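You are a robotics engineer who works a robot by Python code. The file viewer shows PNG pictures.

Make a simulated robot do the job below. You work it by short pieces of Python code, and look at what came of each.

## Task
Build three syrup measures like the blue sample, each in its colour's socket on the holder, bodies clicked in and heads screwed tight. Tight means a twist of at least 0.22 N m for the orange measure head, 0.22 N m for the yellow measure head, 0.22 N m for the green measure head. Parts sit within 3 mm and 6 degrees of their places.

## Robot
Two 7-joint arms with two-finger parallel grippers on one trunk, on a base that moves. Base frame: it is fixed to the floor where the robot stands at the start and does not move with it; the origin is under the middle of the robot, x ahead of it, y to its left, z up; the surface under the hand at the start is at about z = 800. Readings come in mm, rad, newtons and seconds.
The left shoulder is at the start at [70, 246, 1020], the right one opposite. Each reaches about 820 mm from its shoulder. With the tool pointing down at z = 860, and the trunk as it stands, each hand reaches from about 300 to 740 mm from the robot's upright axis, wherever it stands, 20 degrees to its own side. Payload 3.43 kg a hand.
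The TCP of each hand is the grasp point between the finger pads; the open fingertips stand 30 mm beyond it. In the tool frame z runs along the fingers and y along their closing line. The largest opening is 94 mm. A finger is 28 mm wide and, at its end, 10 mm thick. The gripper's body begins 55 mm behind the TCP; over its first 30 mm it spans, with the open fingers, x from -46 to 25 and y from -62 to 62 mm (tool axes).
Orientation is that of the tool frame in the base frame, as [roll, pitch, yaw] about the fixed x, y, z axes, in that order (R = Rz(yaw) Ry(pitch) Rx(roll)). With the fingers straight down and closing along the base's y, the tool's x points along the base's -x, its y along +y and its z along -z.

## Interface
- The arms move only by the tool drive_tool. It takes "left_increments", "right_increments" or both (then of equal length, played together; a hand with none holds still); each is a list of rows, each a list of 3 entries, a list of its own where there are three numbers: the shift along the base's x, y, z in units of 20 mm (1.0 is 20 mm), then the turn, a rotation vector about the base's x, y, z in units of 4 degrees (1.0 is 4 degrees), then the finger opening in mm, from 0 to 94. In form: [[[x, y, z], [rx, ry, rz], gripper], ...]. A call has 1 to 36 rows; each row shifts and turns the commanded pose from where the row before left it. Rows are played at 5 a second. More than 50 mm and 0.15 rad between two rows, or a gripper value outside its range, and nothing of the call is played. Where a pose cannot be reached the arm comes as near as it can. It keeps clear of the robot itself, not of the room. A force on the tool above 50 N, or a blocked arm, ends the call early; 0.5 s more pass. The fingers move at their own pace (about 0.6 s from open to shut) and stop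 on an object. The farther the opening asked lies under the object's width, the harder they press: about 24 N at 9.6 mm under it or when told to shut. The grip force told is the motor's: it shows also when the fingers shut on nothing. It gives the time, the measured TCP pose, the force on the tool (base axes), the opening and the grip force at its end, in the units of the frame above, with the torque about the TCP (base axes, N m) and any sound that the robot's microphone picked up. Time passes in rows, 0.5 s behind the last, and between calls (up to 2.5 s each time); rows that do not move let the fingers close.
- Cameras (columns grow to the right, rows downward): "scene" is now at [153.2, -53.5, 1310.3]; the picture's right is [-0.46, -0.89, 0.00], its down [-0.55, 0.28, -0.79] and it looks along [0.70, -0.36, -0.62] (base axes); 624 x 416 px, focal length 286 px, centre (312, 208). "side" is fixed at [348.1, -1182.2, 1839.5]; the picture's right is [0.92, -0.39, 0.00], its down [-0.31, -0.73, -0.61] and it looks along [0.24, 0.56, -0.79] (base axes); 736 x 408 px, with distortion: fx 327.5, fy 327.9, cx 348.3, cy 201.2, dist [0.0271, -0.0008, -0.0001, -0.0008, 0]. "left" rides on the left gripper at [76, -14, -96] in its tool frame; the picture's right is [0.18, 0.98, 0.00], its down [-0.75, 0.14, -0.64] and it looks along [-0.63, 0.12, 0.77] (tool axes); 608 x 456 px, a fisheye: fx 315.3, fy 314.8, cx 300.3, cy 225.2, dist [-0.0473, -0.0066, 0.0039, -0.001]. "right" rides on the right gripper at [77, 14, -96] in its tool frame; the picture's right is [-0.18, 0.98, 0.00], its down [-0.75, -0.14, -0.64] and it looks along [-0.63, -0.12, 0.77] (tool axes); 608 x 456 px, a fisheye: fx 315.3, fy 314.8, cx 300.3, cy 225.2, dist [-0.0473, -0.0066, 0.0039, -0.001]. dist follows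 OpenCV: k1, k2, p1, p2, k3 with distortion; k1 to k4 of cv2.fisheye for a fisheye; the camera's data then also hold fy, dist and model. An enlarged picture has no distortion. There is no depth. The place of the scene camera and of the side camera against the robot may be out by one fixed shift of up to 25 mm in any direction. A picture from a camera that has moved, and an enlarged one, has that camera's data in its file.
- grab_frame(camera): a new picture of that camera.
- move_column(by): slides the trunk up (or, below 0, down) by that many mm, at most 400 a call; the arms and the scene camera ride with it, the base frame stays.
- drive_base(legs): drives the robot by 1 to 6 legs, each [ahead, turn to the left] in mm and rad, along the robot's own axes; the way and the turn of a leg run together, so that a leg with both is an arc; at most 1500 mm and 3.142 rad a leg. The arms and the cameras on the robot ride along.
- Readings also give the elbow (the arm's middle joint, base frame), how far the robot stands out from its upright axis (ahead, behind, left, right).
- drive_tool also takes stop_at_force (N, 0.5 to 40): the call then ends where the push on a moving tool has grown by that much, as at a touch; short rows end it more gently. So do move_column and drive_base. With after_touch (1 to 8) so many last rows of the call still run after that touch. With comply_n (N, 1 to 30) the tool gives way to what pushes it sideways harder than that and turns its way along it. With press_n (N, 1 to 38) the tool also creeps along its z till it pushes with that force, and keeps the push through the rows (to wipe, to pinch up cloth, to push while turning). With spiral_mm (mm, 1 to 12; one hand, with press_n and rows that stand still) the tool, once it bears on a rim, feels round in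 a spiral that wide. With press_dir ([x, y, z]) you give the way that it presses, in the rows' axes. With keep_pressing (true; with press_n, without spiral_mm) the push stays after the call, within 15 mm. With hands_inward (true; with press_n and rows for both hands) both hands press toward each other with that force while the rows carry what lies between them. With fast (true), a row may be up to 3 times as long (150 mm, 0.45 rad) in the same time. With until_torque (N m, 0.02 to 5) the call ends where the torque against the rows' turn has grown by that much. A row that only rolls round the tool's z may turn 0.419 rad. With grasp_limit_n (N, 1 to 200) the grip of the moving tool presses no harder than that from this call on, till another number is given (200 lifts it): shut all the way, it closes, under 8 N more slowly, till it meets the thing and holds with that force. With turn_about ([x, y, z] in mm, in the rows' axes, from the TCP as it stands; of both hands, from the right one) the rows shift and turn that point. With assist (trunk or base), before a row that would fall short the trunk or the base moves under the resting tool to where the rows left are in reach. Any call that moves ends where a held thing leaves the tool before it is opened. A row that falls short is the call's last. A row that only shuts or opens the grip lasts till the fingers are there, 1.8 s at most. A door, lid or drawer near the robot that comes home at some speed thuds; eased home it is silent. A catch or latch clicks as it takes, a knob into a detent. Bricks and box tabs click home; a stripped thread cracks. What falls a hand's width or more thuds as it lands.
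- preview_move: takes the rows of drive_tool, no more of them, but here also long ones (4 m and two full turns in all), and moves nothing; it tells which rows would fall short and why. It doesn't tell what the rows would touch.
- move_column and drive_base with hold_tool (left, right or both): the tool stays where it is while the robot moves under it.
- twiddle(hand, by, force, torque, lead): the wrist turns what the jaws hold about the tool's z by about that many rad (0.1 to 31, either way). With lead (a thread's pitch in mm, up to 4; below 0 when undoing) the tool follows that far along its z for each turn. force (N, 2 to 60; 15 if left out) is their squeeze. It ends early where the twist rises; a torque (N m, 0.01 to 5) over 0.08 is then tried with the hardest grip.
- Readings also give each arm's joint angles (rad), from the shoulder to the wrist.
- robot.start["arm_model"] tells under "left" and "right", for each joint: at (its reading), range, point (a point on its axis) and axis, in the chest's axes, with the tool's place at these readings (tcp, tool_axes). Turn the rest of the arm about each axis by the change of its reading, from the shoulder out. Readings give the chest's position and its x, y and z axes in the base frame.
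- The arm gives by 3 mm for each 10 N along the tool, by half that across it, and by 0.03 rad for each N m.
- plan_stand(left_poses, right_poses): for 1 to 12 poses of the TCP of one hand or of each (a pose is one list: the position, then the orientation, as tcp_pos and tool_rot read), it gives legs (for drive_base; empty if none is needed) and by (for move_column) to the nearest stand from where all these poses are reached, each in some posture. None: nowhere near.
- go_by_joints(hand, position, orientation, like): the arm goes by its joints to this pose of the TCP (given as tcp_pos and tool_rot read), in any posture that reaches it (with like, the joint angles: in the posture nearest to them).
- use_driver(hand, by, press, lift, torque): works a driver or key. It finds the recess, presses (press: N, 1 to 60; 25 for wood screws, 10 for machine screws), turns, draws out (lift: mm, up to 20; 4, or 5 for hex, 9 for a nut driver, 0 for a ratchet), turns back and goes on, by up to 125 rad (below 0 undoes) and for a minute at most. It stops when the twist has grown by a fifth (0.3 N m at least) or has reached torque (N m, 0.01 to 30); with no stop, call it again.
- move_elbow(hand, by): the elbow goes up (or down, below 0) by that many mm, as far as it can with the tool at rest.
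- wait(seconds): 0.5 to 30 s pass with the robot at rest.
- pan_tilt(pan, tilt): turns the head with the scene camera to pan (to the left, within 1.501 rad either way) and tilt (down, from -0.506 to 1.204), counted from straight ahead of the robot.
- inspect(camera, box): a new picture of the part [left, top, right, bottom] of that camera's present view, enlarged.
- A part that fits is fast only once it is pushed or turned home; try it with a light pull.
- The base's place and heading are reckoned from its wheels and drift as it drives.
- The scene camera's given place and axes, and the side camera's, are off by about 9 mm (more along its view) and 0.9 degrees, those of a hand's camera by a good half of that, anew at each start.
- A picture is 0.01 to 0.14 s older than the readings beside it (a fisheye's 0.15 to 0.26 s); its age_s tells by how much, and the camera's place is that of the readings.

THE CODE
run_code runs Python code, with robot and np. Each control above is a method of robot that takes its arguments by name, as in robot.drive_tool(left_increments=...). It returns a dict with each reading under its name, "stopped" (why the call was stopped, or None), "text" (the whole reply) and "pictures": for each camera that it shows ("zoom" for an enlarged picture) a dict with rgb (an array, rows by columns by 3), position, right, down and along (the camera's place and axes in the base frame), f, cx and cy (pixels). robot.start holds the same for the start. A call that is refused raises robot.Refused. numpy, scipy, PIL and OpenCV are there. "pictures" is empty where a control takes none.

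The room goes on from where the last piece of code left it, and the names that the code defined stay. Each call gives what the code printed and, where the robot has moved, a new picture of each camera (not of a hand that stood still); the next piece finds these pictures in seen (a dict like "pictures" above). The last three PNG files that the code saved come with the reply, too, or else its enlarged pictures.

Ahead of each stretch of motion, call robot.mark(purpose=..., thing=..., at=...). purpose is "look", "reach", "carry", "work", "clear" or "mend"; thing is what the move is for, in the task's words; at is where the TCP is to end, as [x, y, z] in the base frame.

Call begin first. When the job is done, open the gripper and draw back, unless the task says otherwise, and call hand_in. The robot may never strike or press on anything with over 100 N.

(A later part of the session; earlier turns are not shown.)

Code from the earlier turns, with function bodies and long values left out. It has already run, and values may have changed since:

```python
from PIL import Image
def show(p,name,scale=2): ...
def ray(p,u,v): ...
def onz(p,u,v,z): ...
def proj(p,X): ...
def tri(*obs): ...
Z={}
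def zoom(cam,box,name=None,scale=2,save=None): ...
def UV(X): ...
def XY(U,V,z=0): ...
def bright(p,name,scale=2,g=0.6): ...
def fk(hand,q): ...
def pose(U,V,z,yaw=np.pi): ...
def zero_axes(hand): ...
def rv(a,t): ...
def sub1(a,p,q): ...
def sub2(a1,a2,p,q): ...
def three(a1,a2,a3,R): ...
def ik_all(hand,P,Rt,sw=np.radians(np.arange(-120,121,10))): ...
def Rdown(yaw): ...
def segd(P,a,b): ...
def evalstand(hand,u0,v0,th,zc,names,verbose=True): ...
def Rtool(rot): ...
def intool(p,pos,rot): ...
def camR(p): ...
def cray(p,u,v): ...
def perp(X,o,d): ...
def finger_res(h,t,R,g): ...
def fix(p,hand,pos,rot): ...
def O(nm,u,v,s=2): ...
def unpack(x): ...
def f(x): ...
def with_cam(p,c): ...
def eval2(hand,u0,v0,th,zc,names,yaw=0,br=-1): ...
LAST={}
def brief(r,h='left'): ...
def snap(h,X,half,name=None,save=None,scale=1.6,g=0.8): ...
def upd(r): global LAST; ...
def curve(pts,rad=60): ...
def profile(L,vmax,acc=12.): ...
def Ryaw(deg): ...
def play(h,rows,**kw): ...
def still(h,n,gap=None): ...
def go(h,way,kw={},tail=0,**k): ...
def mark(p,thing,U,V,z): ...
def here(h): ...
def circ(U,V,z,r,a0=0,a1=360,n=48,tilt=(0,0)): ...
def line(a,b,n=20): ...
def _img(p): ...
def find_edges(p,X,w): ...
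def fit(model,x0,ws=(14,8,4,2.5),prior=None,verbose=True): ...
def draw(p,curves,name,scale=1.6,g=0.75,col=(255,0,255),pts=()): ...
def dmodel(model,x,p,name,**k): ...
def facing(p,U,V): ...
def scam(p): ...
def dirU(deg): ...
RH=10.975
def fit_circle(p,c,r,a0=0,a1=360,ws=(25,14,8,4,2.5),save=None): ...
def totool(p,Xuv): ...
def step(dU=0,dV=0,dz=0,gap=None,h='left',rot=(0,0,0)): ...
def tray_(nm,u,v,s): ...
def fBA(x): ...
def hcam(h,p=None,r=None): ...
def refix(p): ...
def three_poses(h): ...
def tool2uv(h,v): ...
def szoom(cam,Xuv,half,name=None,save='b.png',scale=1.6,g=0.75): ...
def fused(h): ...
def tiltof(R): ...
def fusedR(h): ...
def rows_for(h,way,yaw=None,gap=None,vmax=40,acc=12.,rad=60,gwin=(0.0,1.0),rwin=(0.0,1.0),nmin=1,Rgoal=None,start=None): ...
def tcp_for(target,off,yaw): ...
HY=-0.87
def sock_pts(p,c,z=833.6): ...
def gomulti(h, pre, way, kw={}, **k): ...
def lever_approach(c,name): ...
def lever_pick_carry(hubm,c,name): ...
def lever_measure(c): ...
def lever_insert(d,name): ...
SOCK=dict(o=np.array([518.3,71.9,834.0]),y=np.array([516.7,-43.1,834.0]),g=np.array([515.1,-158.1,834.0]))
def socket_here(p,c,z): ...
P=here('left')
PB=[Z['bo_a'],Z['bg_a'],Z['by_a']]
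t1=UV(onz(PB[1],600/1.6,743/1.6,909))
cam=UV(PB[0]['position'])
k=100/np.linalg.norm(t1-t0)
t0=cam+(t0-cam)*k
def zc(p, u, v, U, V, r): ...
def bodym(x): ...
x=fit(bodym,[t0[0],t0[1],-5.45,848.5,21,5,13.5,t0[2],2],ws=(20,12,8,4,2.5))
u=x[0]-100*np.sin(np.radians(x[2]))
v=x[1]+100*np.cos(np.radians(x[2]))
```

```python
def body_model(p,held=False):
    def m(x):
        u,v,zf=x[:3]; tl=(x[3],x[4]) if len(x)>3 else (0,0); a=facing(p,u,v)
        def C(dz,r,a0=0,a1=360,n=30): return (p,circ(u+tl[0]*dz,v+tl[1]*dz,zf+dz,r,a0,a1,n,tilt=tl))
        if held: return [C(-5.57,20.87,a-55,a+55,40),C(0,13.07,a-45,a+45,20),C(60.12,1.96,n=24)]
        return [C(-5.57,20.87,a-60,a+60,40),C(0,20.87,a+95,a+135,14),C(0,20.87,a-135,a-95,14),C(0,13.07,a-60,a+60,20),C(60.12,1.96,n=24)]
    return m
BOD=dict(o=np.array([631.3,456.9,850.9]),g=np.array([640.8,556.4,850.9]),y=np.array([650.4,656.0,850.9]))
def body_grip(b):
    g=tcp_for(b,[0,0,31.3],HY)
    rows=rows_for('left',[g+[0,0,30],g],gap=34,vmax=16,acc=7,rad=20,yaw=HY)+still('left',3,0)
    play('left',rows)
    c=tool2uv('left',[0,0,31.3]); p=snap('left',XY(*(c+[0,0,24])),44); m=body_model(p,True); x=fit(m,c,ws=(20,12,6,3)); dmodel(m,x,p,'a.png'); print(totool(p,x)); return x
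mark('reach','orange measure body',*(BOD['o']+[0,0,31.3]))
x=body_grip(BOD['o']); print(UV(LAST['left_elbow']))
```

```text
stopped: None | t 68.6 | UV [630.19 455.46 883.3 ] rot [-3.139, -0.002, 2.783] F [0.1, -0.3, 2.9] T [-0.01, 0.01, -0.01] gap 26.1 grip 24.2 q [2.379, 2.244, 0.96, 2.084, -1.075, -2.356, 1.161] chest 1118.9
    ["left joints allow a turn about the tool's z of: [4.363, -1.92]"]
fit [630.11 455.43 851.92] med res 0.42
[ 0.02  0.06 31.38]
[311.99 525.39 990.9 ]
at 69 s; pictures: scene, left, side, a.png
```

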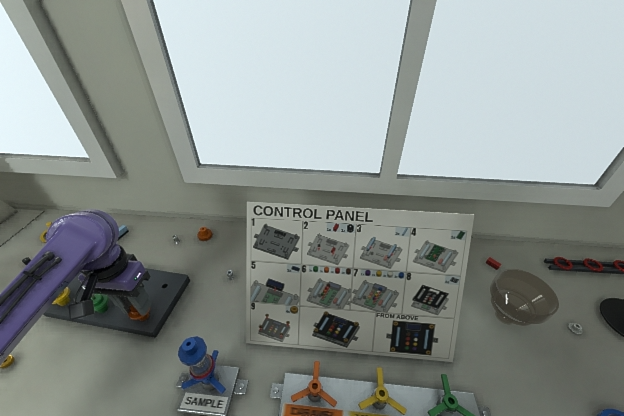

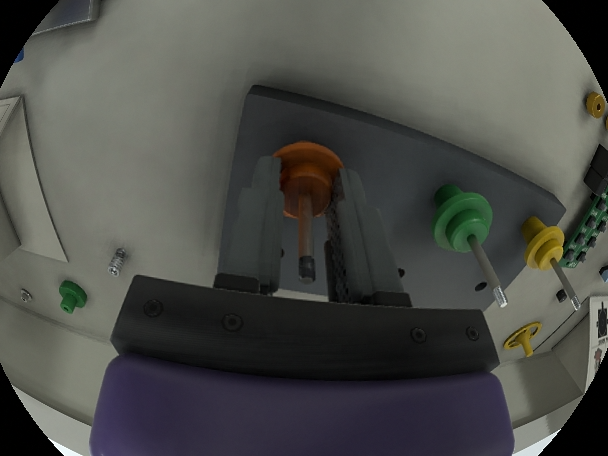

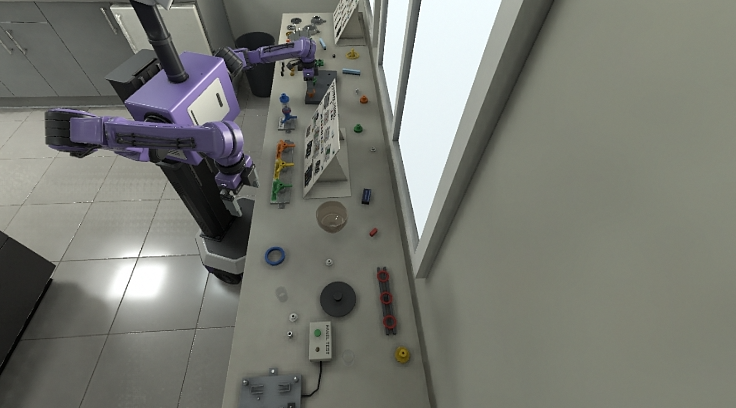

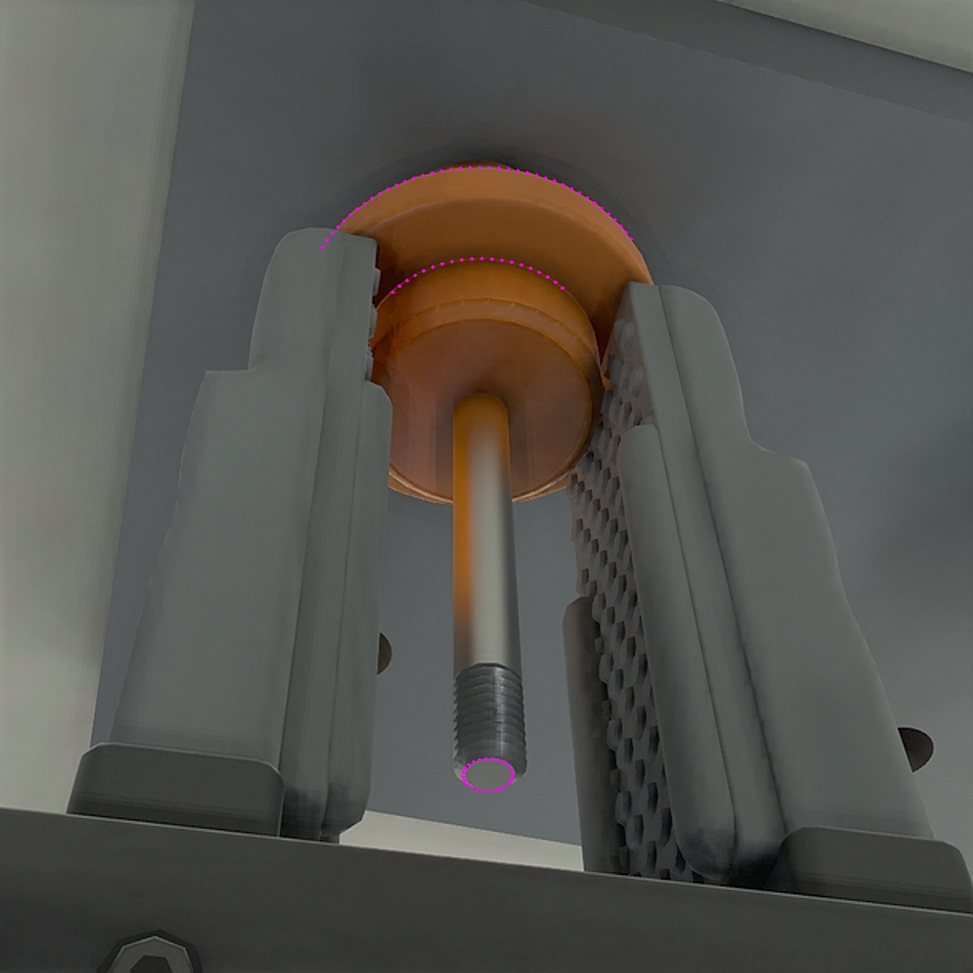

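```python
HUB={k:v+[0,0,13.4] for k,v in SOCK.items()}
def body_carry(c,name):
    t=tcp_for(HUB[c]+[0,0,22],[0,0,61.4],HY)
    mark('carry',name,*(t-[0,0,22]))
    P=here('left')
    play('left',rows_for('left',[P+[0,0,16]],vmax=8,acc=5),stop_at_force=12)
    assert not LAST['stopped']
    go('left',[(P[0],P[1],1000),(605,200,1015),(t[0]+2,t[1]+8,1010),t],yaw=HY,vmax=42,rad=70)
    return body_measure(c)
def body_measure(c):
    b=tool2uv('left',[0,0,31.4]); p=snap('left',XY(*(b+[0,0,24])),44); m=body_model(p,True)
    x=fit(m,np.r_[b,0,0],ws=(20,12,6,3),prior=lambda x:[x[3]/0.02,x[4]/0.02]); i1=dmodel(m,x,p,None,scale=1.0)
    foot=x[:3]-30*np.array([x[3],x[4],1]); print('body in tool',totool(p,x[:3]),'tilt deg',np.degrees(x[3:]),'foot',foot)
    q=snap('left',XY(*HUB[c]),20); a=facing(q,*HUB[c][:2])
    m2=lambda y:[(q,circ(y[0],y[1],y[2],RH,a-75,a+75,50))]
    y=fit(m2,HUB[c],ws=(40,25,14,8,4,2.5)); i2=dmodel(m2,y,q,None,scale=1.0)
    Image.fromarray(np.hstack([i1,i2])).save('a.png'); globals()['qq']=q
    print('hub',y); return x,foot,y
x,foot,y=body_carry('o','orange measure body')
py=snap('left',XY(*HUB['y']),18); xy=fit_circle(py,HUB['y'],RH,ws=(40,25,14,8,4,2.5)); print('yellow hub',xy,np.linalg.norm(xy[:2]-y[:2]))
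szoom('side',HUB['o']+[0,0,25],60,save='c.png',scale=1.2);
```

```text
stopped: None | t 70.0 | UV [631.03 456.39 897.  ] rot [3.142, -0.002, 2.784] F [-0.8, -0.8, -0.1] T [0.0, 0.02, 0.02] gap 26.1 grip 23.7 q [2.363, 2.222, 0.997, 2.089, -1.016, -2.391, 1.199] chest 1119.8
    ["left joints allow a turn about the tool's z of: [4.363, -1.92]"]
stopped: None | t 73.8 | UV [517.71  71.11 932.7 ] rot [3.142, -0.004, 2.784] F [-0.3, 0.0, 0.9] T [0.02, 0.05, 0.01] gap 26.1 grip 24.1 q [1.873, 0.935, 1.304, 2.431, -0.948, -1.707, 2.332] chest 1118.5
    ["left joints allow a turn about the tool's z of: [5.934, -2.094]"]
fit [517.56  71.11 901.73  -0.     0.  ] med res 0.30
body in tool [ 0.03  0.01 30.97] tilt deg [-0.25  0.02] foot [517.69  71.09 871.73]
fit [541.49  77.07 777.16] med res 0.73
hub [541.49  77.07 777.16]
yellow hub [517.46 -43.74 849.51] 123.17215063612512
at 74 s; pictures: scene, left, side, a.png, c.png
```

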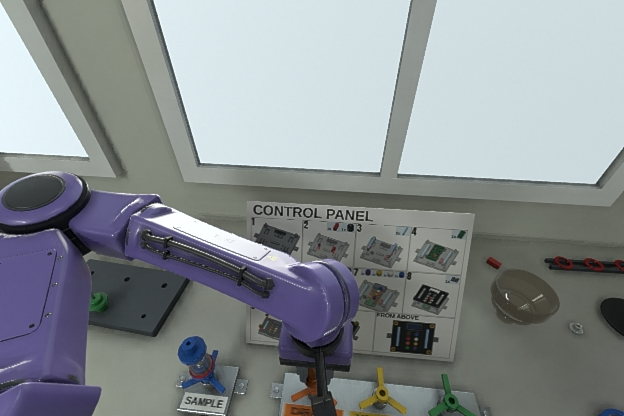

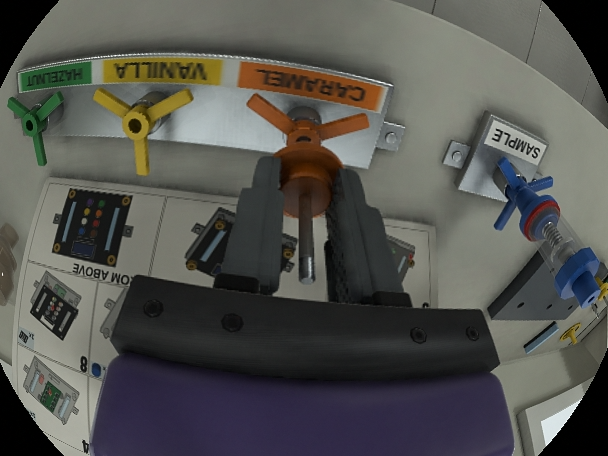

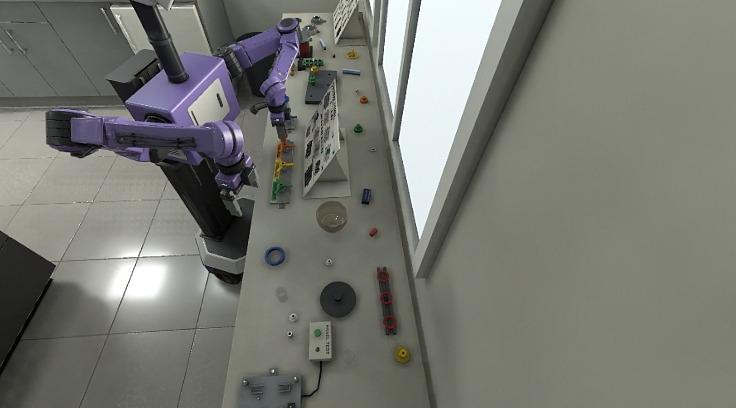

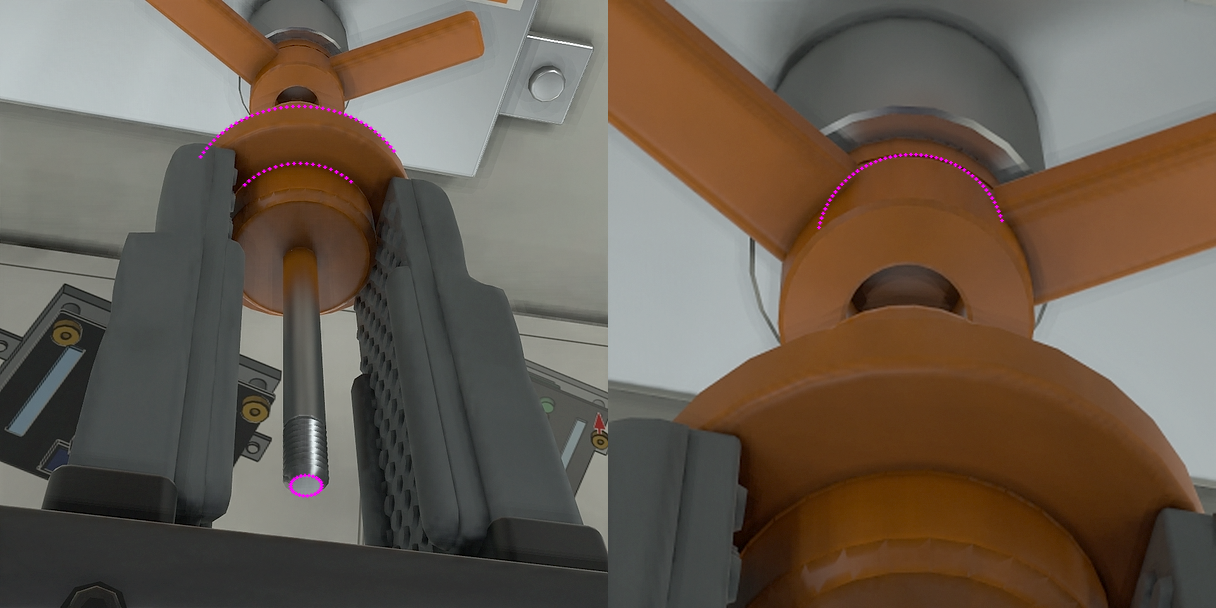

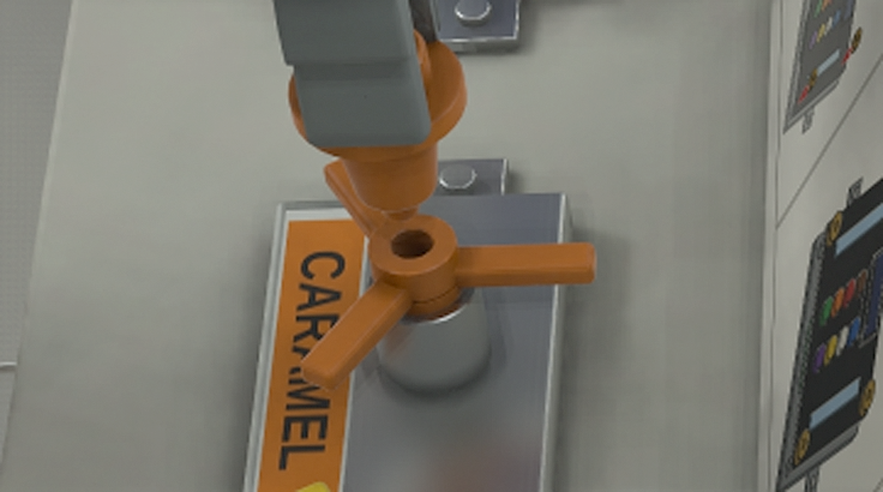

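```python
p=Z['ly_c']; h0=fit_circle(p,[711,449.3,833],RH); a=facing(p,*h0[:2])
m=lambda x:[(p,circ(h0[0],h0[1],h0[2],x[0],a-60,a+60,30)),(p,circ(h0[0],h0[1],h0[2]-x[1],RH,a-20,a+35,20))]
print(fit(m,[5.2,10],ws=(6,4,2)))
def hub_fit(q,c0,z):
    a=facing(q,*c0[:2])
    m2=lambda y:[(q,circ(y[0],y[1],z,5.25,a-60,a+60,30)),(q,circ(y[0],y[1],z-1,RH,a+82,a+100,10)),(q,circ(y[0],y[1],z-1,RH,a-100,a-82,10)),(q,circ(y[0],y[1],z-10,RH,a-25,a+25,16))]
    y=fit(m2,c0[:2],ws=(14,8,4,2.5)); return y,m2
y,m2=hub_fit(qq,xy+[1.6,115,0],xy[2]); dmodel(m2,y,qq,'a.png'); print(y,np.linalg.norm(y-xy[:2]),foot)
snap('left',XY(521,268,905),75,'sample_c','b.png');
```

```text
fit [5.17 9.41] med res 0.09
[5.17 9.41]
fit [518.38  71.51] med res 0.41
[518.38  71.51] 115.25092674520681 [517.69  71.09 871.73]
at 74 s; pictures: a.png, b.png
```

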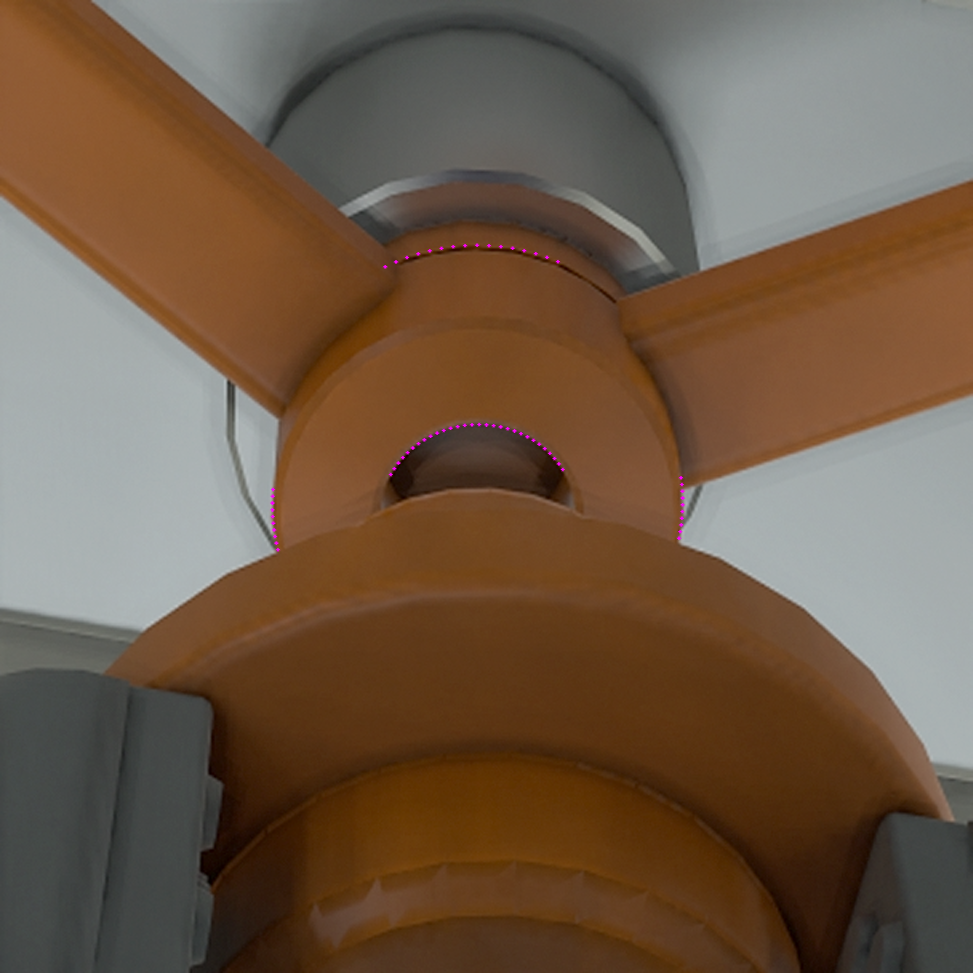

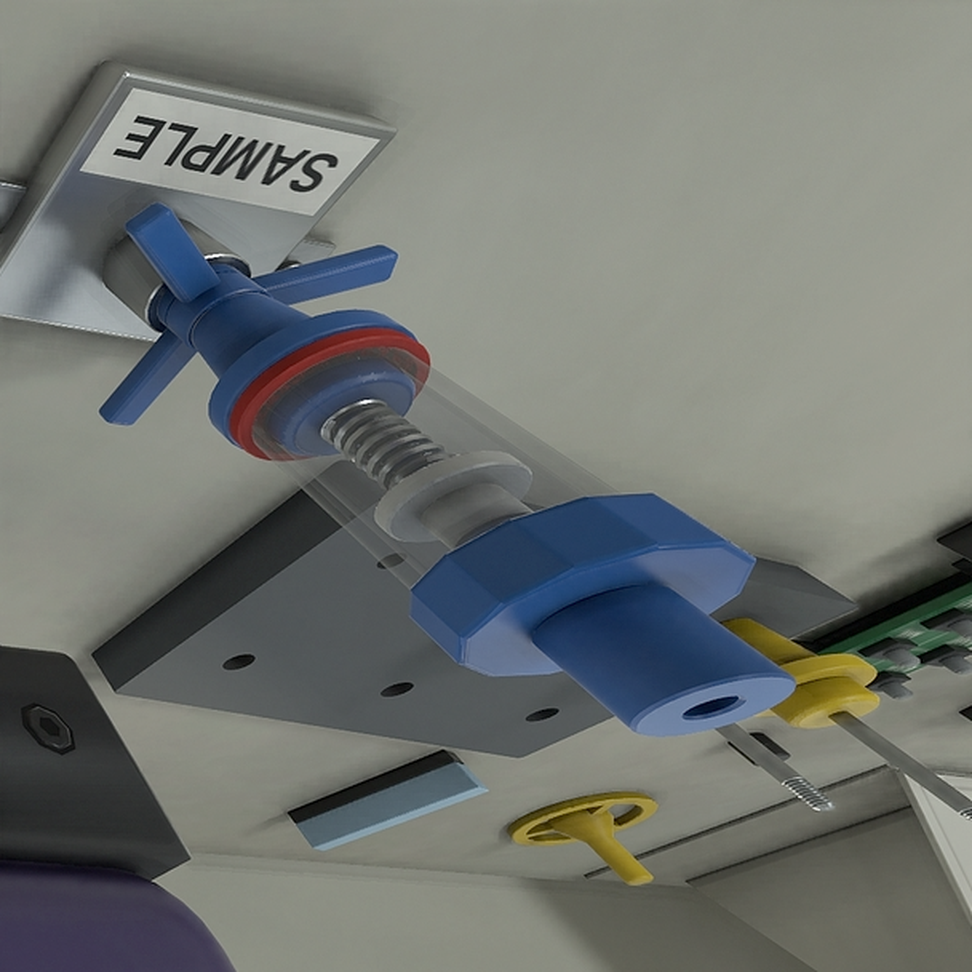

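```python
def body_lower(d,name):
    mark('carry',name,*(here('left')+d))
    rows=[step(d[0]*0.6,d[1]*0.6,-2),step(d[0]*0.4,d[1]*0.4,-4),step(0,0,-4)]+[step(0,0,-2.0)]*7
    z0=here('left')[2]
    play('left',rows,stop_at_force=6); print('went',here('left')[2]-z0)
body_lower(np.array([0.65,0.4,-22.2]),'orange measure body into its lever')
szoom('side',HUB['o']+[0,0,15],45,save='c.png',scale=1.2);
def hubz(c):
    q=snap('left',XY(*HUB[c]),18); return fit_circle(q,HUB[c]+[0,0,1],RH,ws=(40,25,14,8,4,2.5))
def foot_gap(nb):
    b=tool2uv('left',[0,0,31.4]); p=snap('left',XY(*(b+[0,0,24])),44); m=body_model(p,True)
    x=fit(m,np.r_[b,0,0],ws=(20,12,6,3),prior=lambda x:[x[3]/0.02,x[4]/0.02],verbose=False); hz=hubz(nb)
    print('body in tool',totool(p,x[:3]),'tilt',np.degrees(x[3:]),'flange above hub top',x[2]-hz[2])
foot_gap('y')
```

```text
stopped: stopped in row 10 (left hand): the force on the tool changed by as much as was asked; the commanded pose now lies on the row's line, as far along as the tool got | t 76.5 | UV [519.    73.16 911.6 ] rot [3.142, -0.002, 2.784] F [-0.7, -0.1, -0.4] T [-0.01, -0.04, 0.0] gap 26.1 grip 23.8 q [1.834, 0.93, 1.265, 2.429, -1.031, -1.669, 2.321] chest 1118.4
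heard snap
    ["left joints allow a turn about the tool's z of: [5.934, -2.443]", 'heard: snap', "stopped in row 10 (left hand): the force on the tool changed by as much as was asked; the commanded pose now lies on the row's line, as far along as the tool got"]
went -21.100000000000023
body in tool [ 0.18 -0.06 30.69] tilt [-0.49 -0.  ] flange above hub top 32.40641171169068
at 76 s; pictures: scene, left, side, c.png
```

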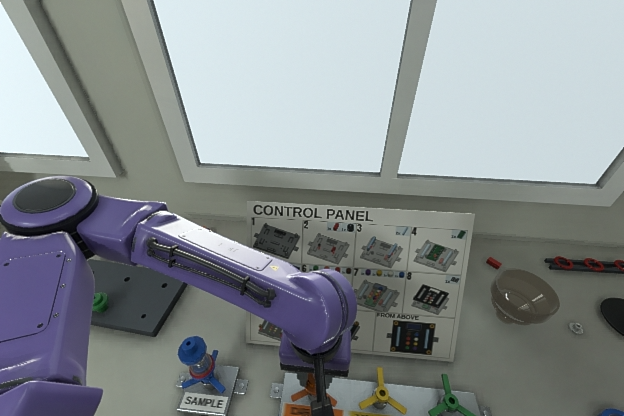

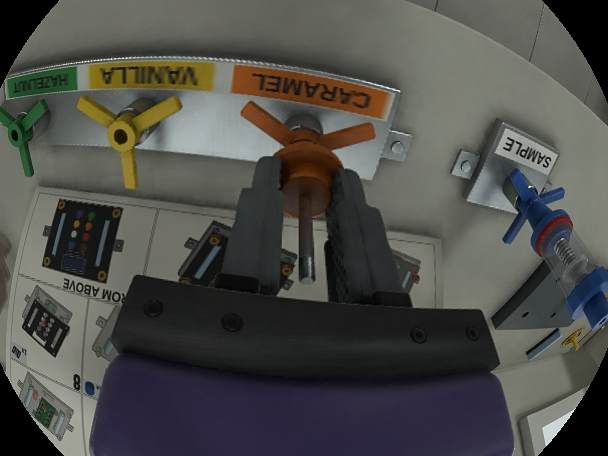

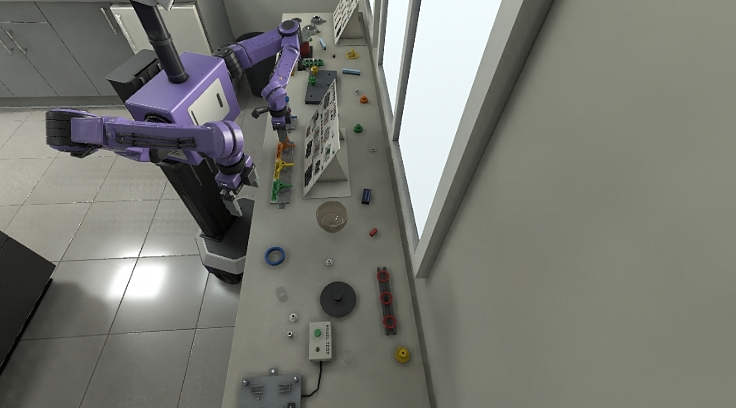

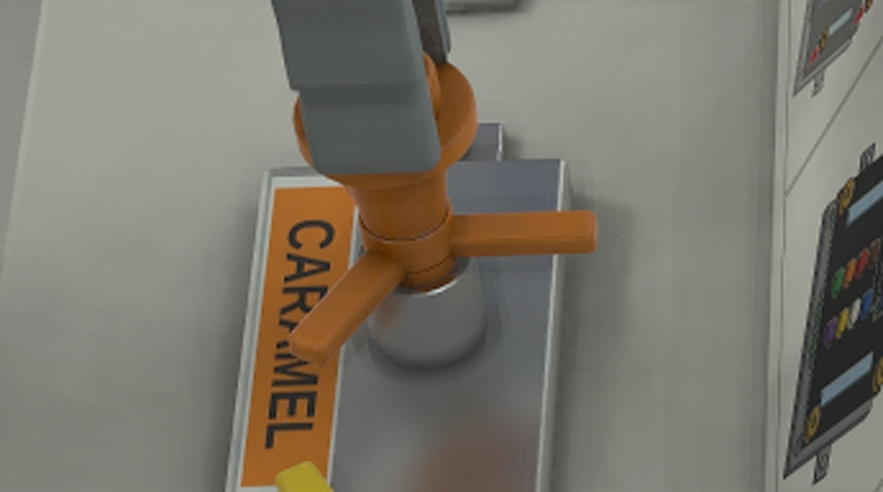

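```python
mark('work','press the orange measure body home',*(here('left')-[0,0,3]))
play('left',[step(0,0,-1.2)]*7,stop_at_force=14)
foot_gap('y')
szoom('side',HUB['o']+[0,0,15],45,save='c.png',scale=1.2);
szoom('side',[521,268,862],45,save='b.png',scale=1.2);
```

```text
stopped: stopped in row 6 (left hand): the force on the tool changed by as much as was asked; the commanded pose now lies on the row's line, as far along as the tool got | t 78.3 | UV [519.9   72.42 912.  ] rot [3.142, -0.002, 2.784] F [-0.4, 0.3, 0.6] T [-0.01, -0.02, 0.0] gap 26.1 grip 24.1 q [1.84, 0.93, 1.262, 2.428, -1.03, -1.663, 2.316] chest 1118.3
    ["left joints allow a turn about the tool's z of: [5.934, -2.443]", "stopped in row 6 (left hand): the force on the tool changed by as much as was asked; the commanded pose now lies on the row's line, as far along as the tool got"]
body in tool [ 0.18 -0.05 30.67] tilt [-0.52 -0.02] flange above hub top 32.69492304703613
at 78 s; pictures: scene, side, c.png, b.png
```

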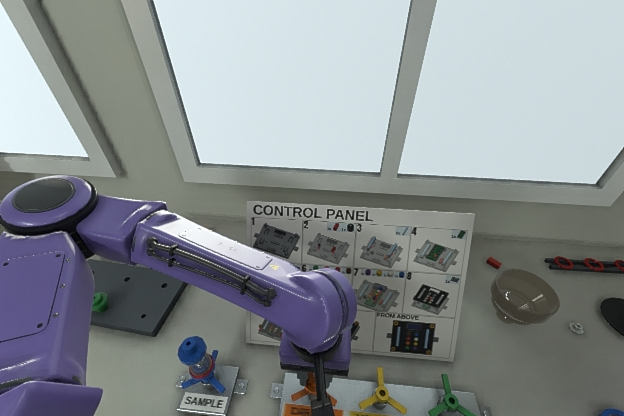

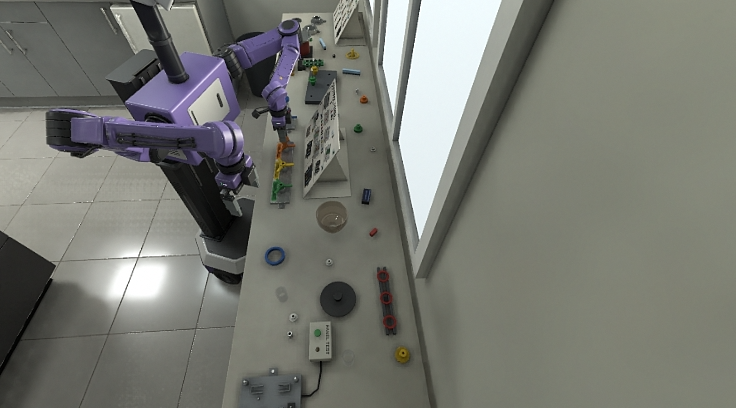

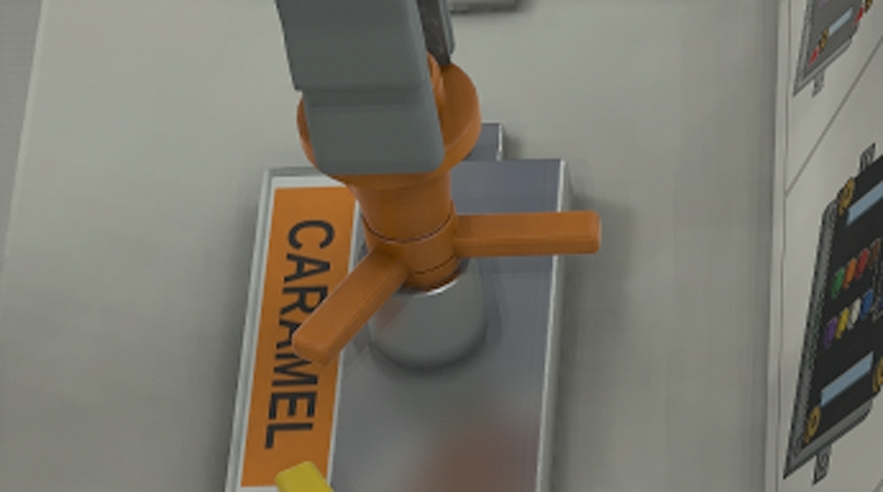

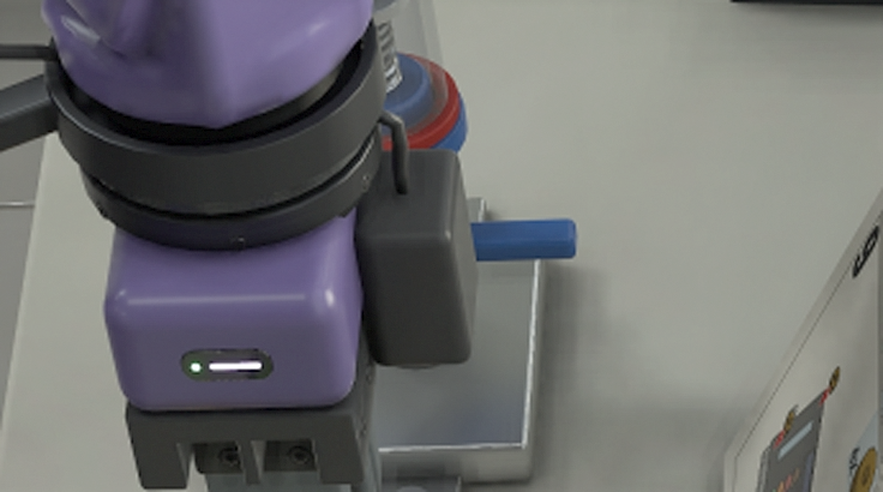

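```python
c=HUB['o']+[0,0,5]
b1=snap('left',XY(*c),45)
mark('clear','orange measure body',*(here('left')+[0,0,70]))
play('left',still('left',2,40))
b2=snap('left',XY(*c),45)
foot_gap('y')
def armend(p):
    return p
Image.fromarray(np.hstack([draw(b1,[],None,1.2),draw(b2,[],None,1.2)])).save('a.png')
print({k:b1[k] for k in ('f','cx','cy')},{k:b2[k] for k in ('f','cx','cy')})
szoom('side',HUB['o']+[0,0,15],45,save='c.png',scale=1.2);
```

```text
stopped: None | t 79.1 | UV [519.15  73.32 911.6 ] rot [3.142, -0.002, 2.784] F [0.9, -0.1, -0.6] T [0.02, -0.01, -0.01] gap 40.7 grip 0.3 q [1.84, 0.929, 1.26, 2.429, -1.033, -1.662, 2.32] chest 1118.5
    ["left joints allow a turn about the tool's z of: [5.934, -2.443]"]
body in tool [ 0.27 -0.04 30.84] tilt [-0.51 -0.02] flange above hub top 32.37366550041827
{'f': 1068.2, 'cx': 290.5, 'cy': 567.5} {'f': 1069.9, 'cx': 297.6, 'cy': 562.9}
at 79 s; pictures: scene, left, side, a.png, c.png
```

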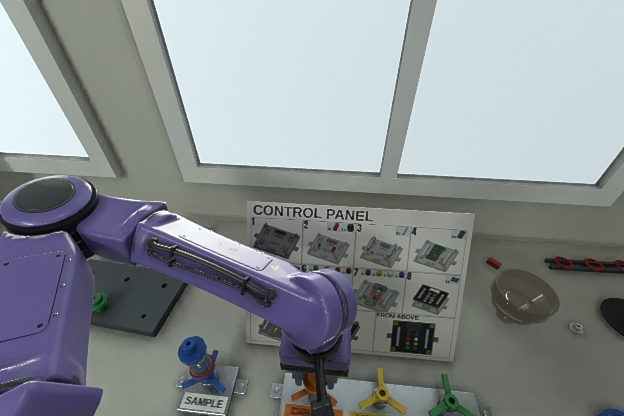

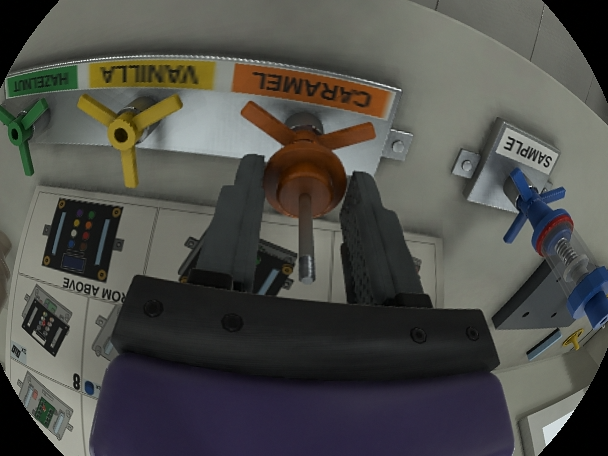

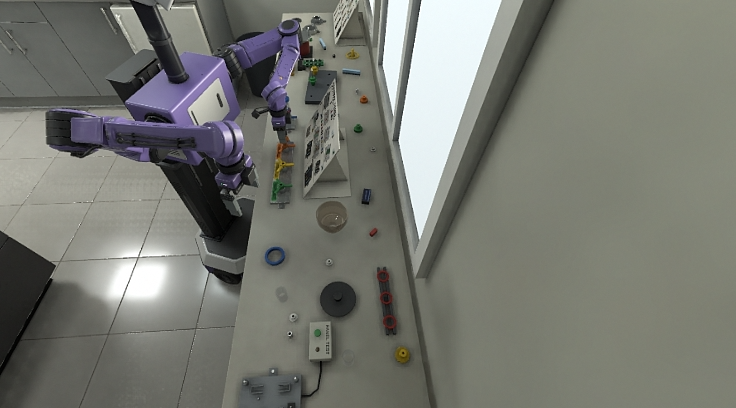

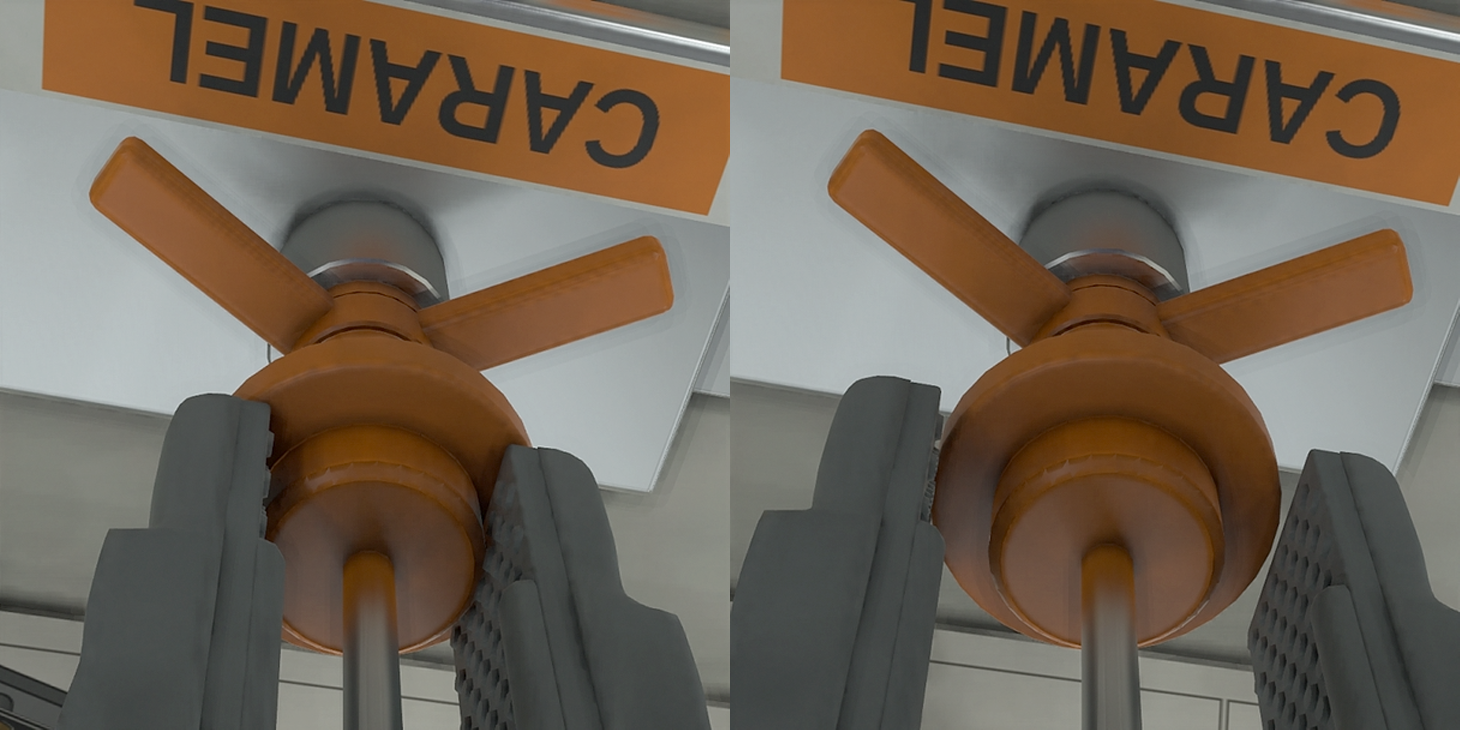

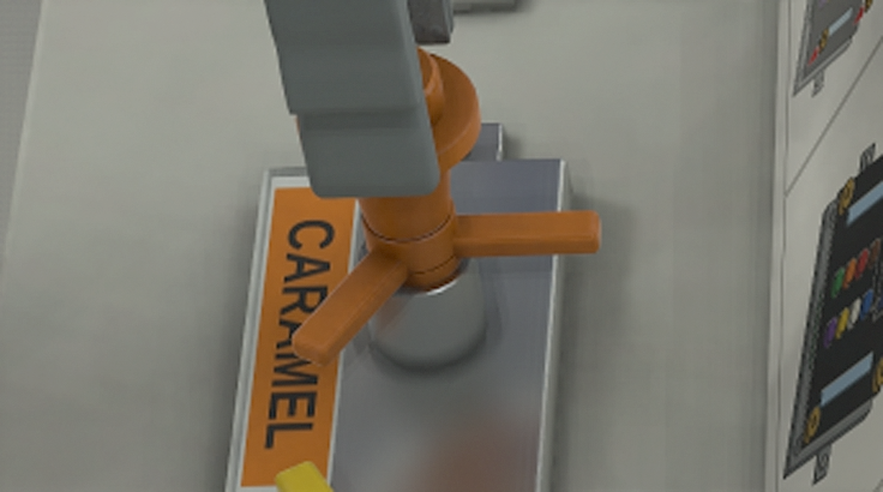

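```python
def body_approach(c,name):
    P=here('left'); b=BOD[c]
    mark('reach',name,*(b+[0,0,31.3]))
    go('left',[(P[0],P[1],1020),(605,200,1025),(b[0],b[1]-15,1010),(b[0],b[1],935)],yaw=HY,gap=42,vmax=45,rad=45)
    p=snap('left',XY(*(b+[0,0,24])),44); m=body_model(p); x=fit(m,b,ws=(30,20,12,6,3)); dmodel(m,x,p,'a.png',scale=1.0); print(x,UV(LAST['left_elbow'])); return x
P=here('left')
bm=body_approach('g','green measure body')
```

```text
stopped: None | t 83.2 | UV [639.92 554.38 935.2 ] rot [3.141, 0.003, 2.778] F [0.5, -0.1, 1.0] T [0.01, 0.04, 0.0] gap 41.9 grip 0.1 q [2.124, 2.129, 1.302, 1.819, -0.942, -2.325, 0.897] chest 1118.8
    ["left joints allow a turn about the tool's z of: [4.189, -2.269]"]
fit [640.09 555.32 851.34] med res 0.20
[640.09 555.32 851.34] [ 313.27  544.43 1044.3 ]
at 83 s; pictures: scene, left, side, a.png
```

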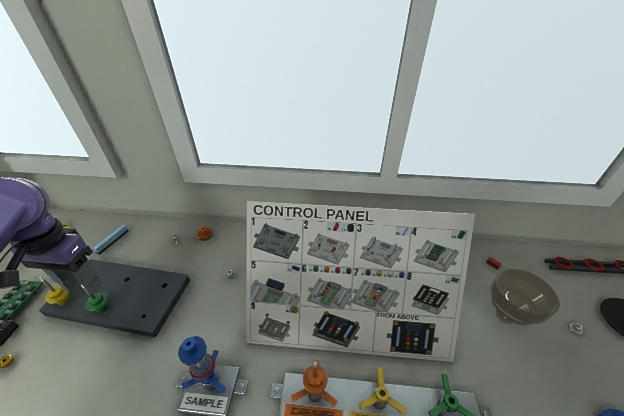

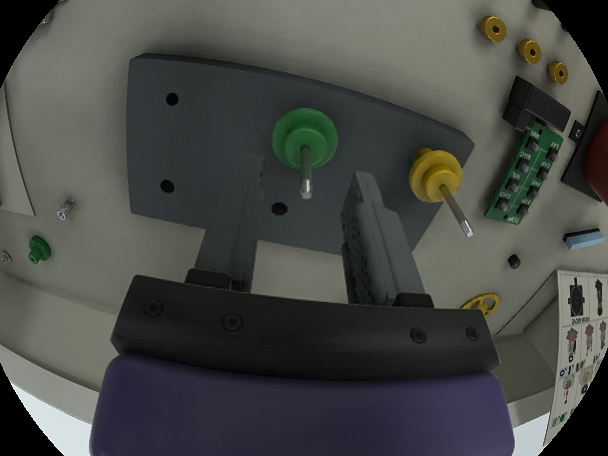

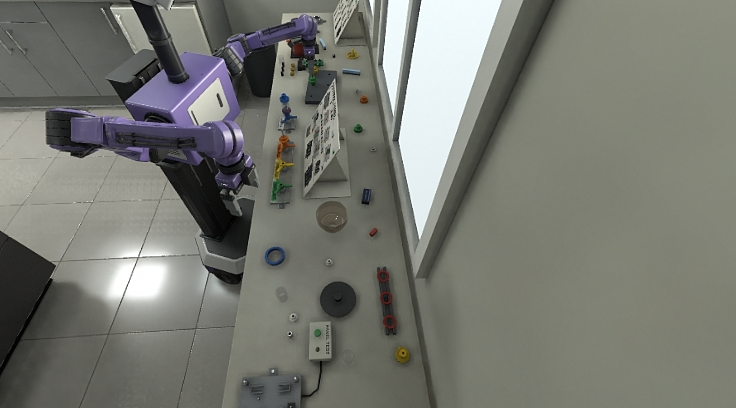

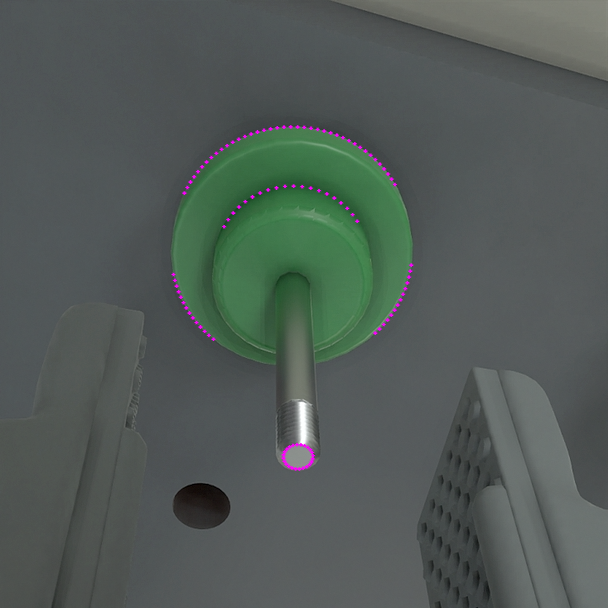

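```python
def body_grip(b):
    g=tcp_for(b,[0,0,31.4],HY)
    rows=rows_for('left',[g+[0,0,25],g],gap=34,vmax=16,acc=7,rad=15)+still('left',3,0)
    play('left',rows); assert 24<LAST['left_finger_gap']<28
def body_carry(c,name,nb):
    t=tcp_for(HUB[c]+[0,0,19],[0,0,63],HY)
    mark('carry',name,*(t-[0,0,19]))
    P=here('left')
    play('left',rows_for('left',[P+[0,0,16]],vmax=8,acc=5),stop_at_force=12)
    assert not LAST['stopped']
    go('left',[(P[0],P[1],1010),(605,200,1030),(t[0]+6,t[1]+8,1025),t],yaw=HY,vmax=42,rad=65)
    return body_measure(c,nb)
def body_measure(c,nb):
    b=tool2uv('left',[0,0,31.0]); p=snap('left',XY(*(b+[0,0,24])),44); m=body_model(p,True)
    x=fit(m,np.r_[b,0,0],ws=(20,12,6,3),prior=lambda x:[x[3]/0.02,x[4]/0.02]); i1=dmodel(m,x,p,None,scale=1.0)
    foot=x[:3]-32*np.array([x[3],x[4],1]); print('body in tool',totool(p,x[:3]),'tilt deg',np.degrees(x[3:]),'foot',foot)
    if nb in DONE_BODY:
        pn=snap('left',XY(*(HUB[nb]+[0,0,55])),48); mn=body_model(pn); xn=fit(mn,HUB[nb]+[0,0,32],ws=(30,20,12,6,3))-[0,0,32]
    else: xn=hubz(nb)
    print('neighbour',xn)
    q=snap('left',XY(*HUB[c]),20); y,m2=hub_fit(q,xn+HUB[c]-HUB[nb],xn[2]); i2=dmodel(m2,y,q,None,scale=1.0)
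    Image.fromarray(np.hstack([i1,i2])).save('a.png'); globals()['qq']=q
    d=np.r_[y,xn[2]]-foot; print('spacing',np.linalg.norm(y-xn[:2]),'move',d); return d
DONE_BODY={'o'}
def hub_fit(q,c0,z):
    a=facing(q,*c0[:2])
    m2=lambda y:[(q,circ(y[0],y[1],z,5.17,a-55,a+55,30)),(q,circ(y[0],y[1],z-1,RH,a+78,a+95,10)),(q,circ(y[0],y[1],z-1,RH,a-95,a-78,10)),(q,circ(y[0],y[1],z-9.5,RH,a-25,a+25,16))]
    y=fit(m2,c0[:2],ws=(14,8,4,2.5)); return y,m2
body_grip(bm)
d=body_carry('g','green measure body','y')
```

```text
stopped: None | t 85.7 | UV [639.25 555.95 884.5 ] rot [-3.141, 0.004, 2.778] F [-0.4, 0.5, 3.0] T [0.05, 0.0, 0.05] gap 25.8 grip 23.7 q [2.213, 2.185, 1.134, 1.806, -1.127, -2.183, 0.778] chest 1119.0
    ["left joints allow a turn about the tool's z of: [4.014, -2.269]"]
stopped: None | t 87.2 | UV [640.07 556.03 900.4 ] rot [-3.139, 0.002, 2.777] F [-0.4, 0.4, 0.3] T [0.03, -0.03, 0.04] gap 25.8 grip 24.4 q [2.182, 2.168, 1.187, 1.81, -1.073, -2.218, 0.808] chest 1119.0
    ["left joints allow a turn about the tool's z of: [4.014, -2.269]"]
stopped: None | t 92.6 | UV [ 515.11 -157.88  928.8 ] rot [-3.14, 0.001, 2.778] F [0.8, 0.1, -0.5] T [0.04, 0.01, -0.01] gap 25.8 grip 23.9 q [1.611, 0.129, 1.538, 1.669, -0.941, -1.864, 2.473] chest 1116.3
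    ["left joints allow a turn about the tool's z of: [5.934, -1.222]"]
fit [ 515.05 -157.98  898.03   -0.01    0.  ] med res 0.28
body in tool [ 0.09 -0.04 30.77] tilt deg [-0.6  0.2] foot [ 515.39 -158.09  866.03]
neighbour [517.21 -43.63 846.15]
fit [ 515.66 -158.54] med res 0.24
spacing 114.92423466952778 move [  0.27  -0.46 -19.88]
at 93 s; pictures: scene, left, side, a.png
```

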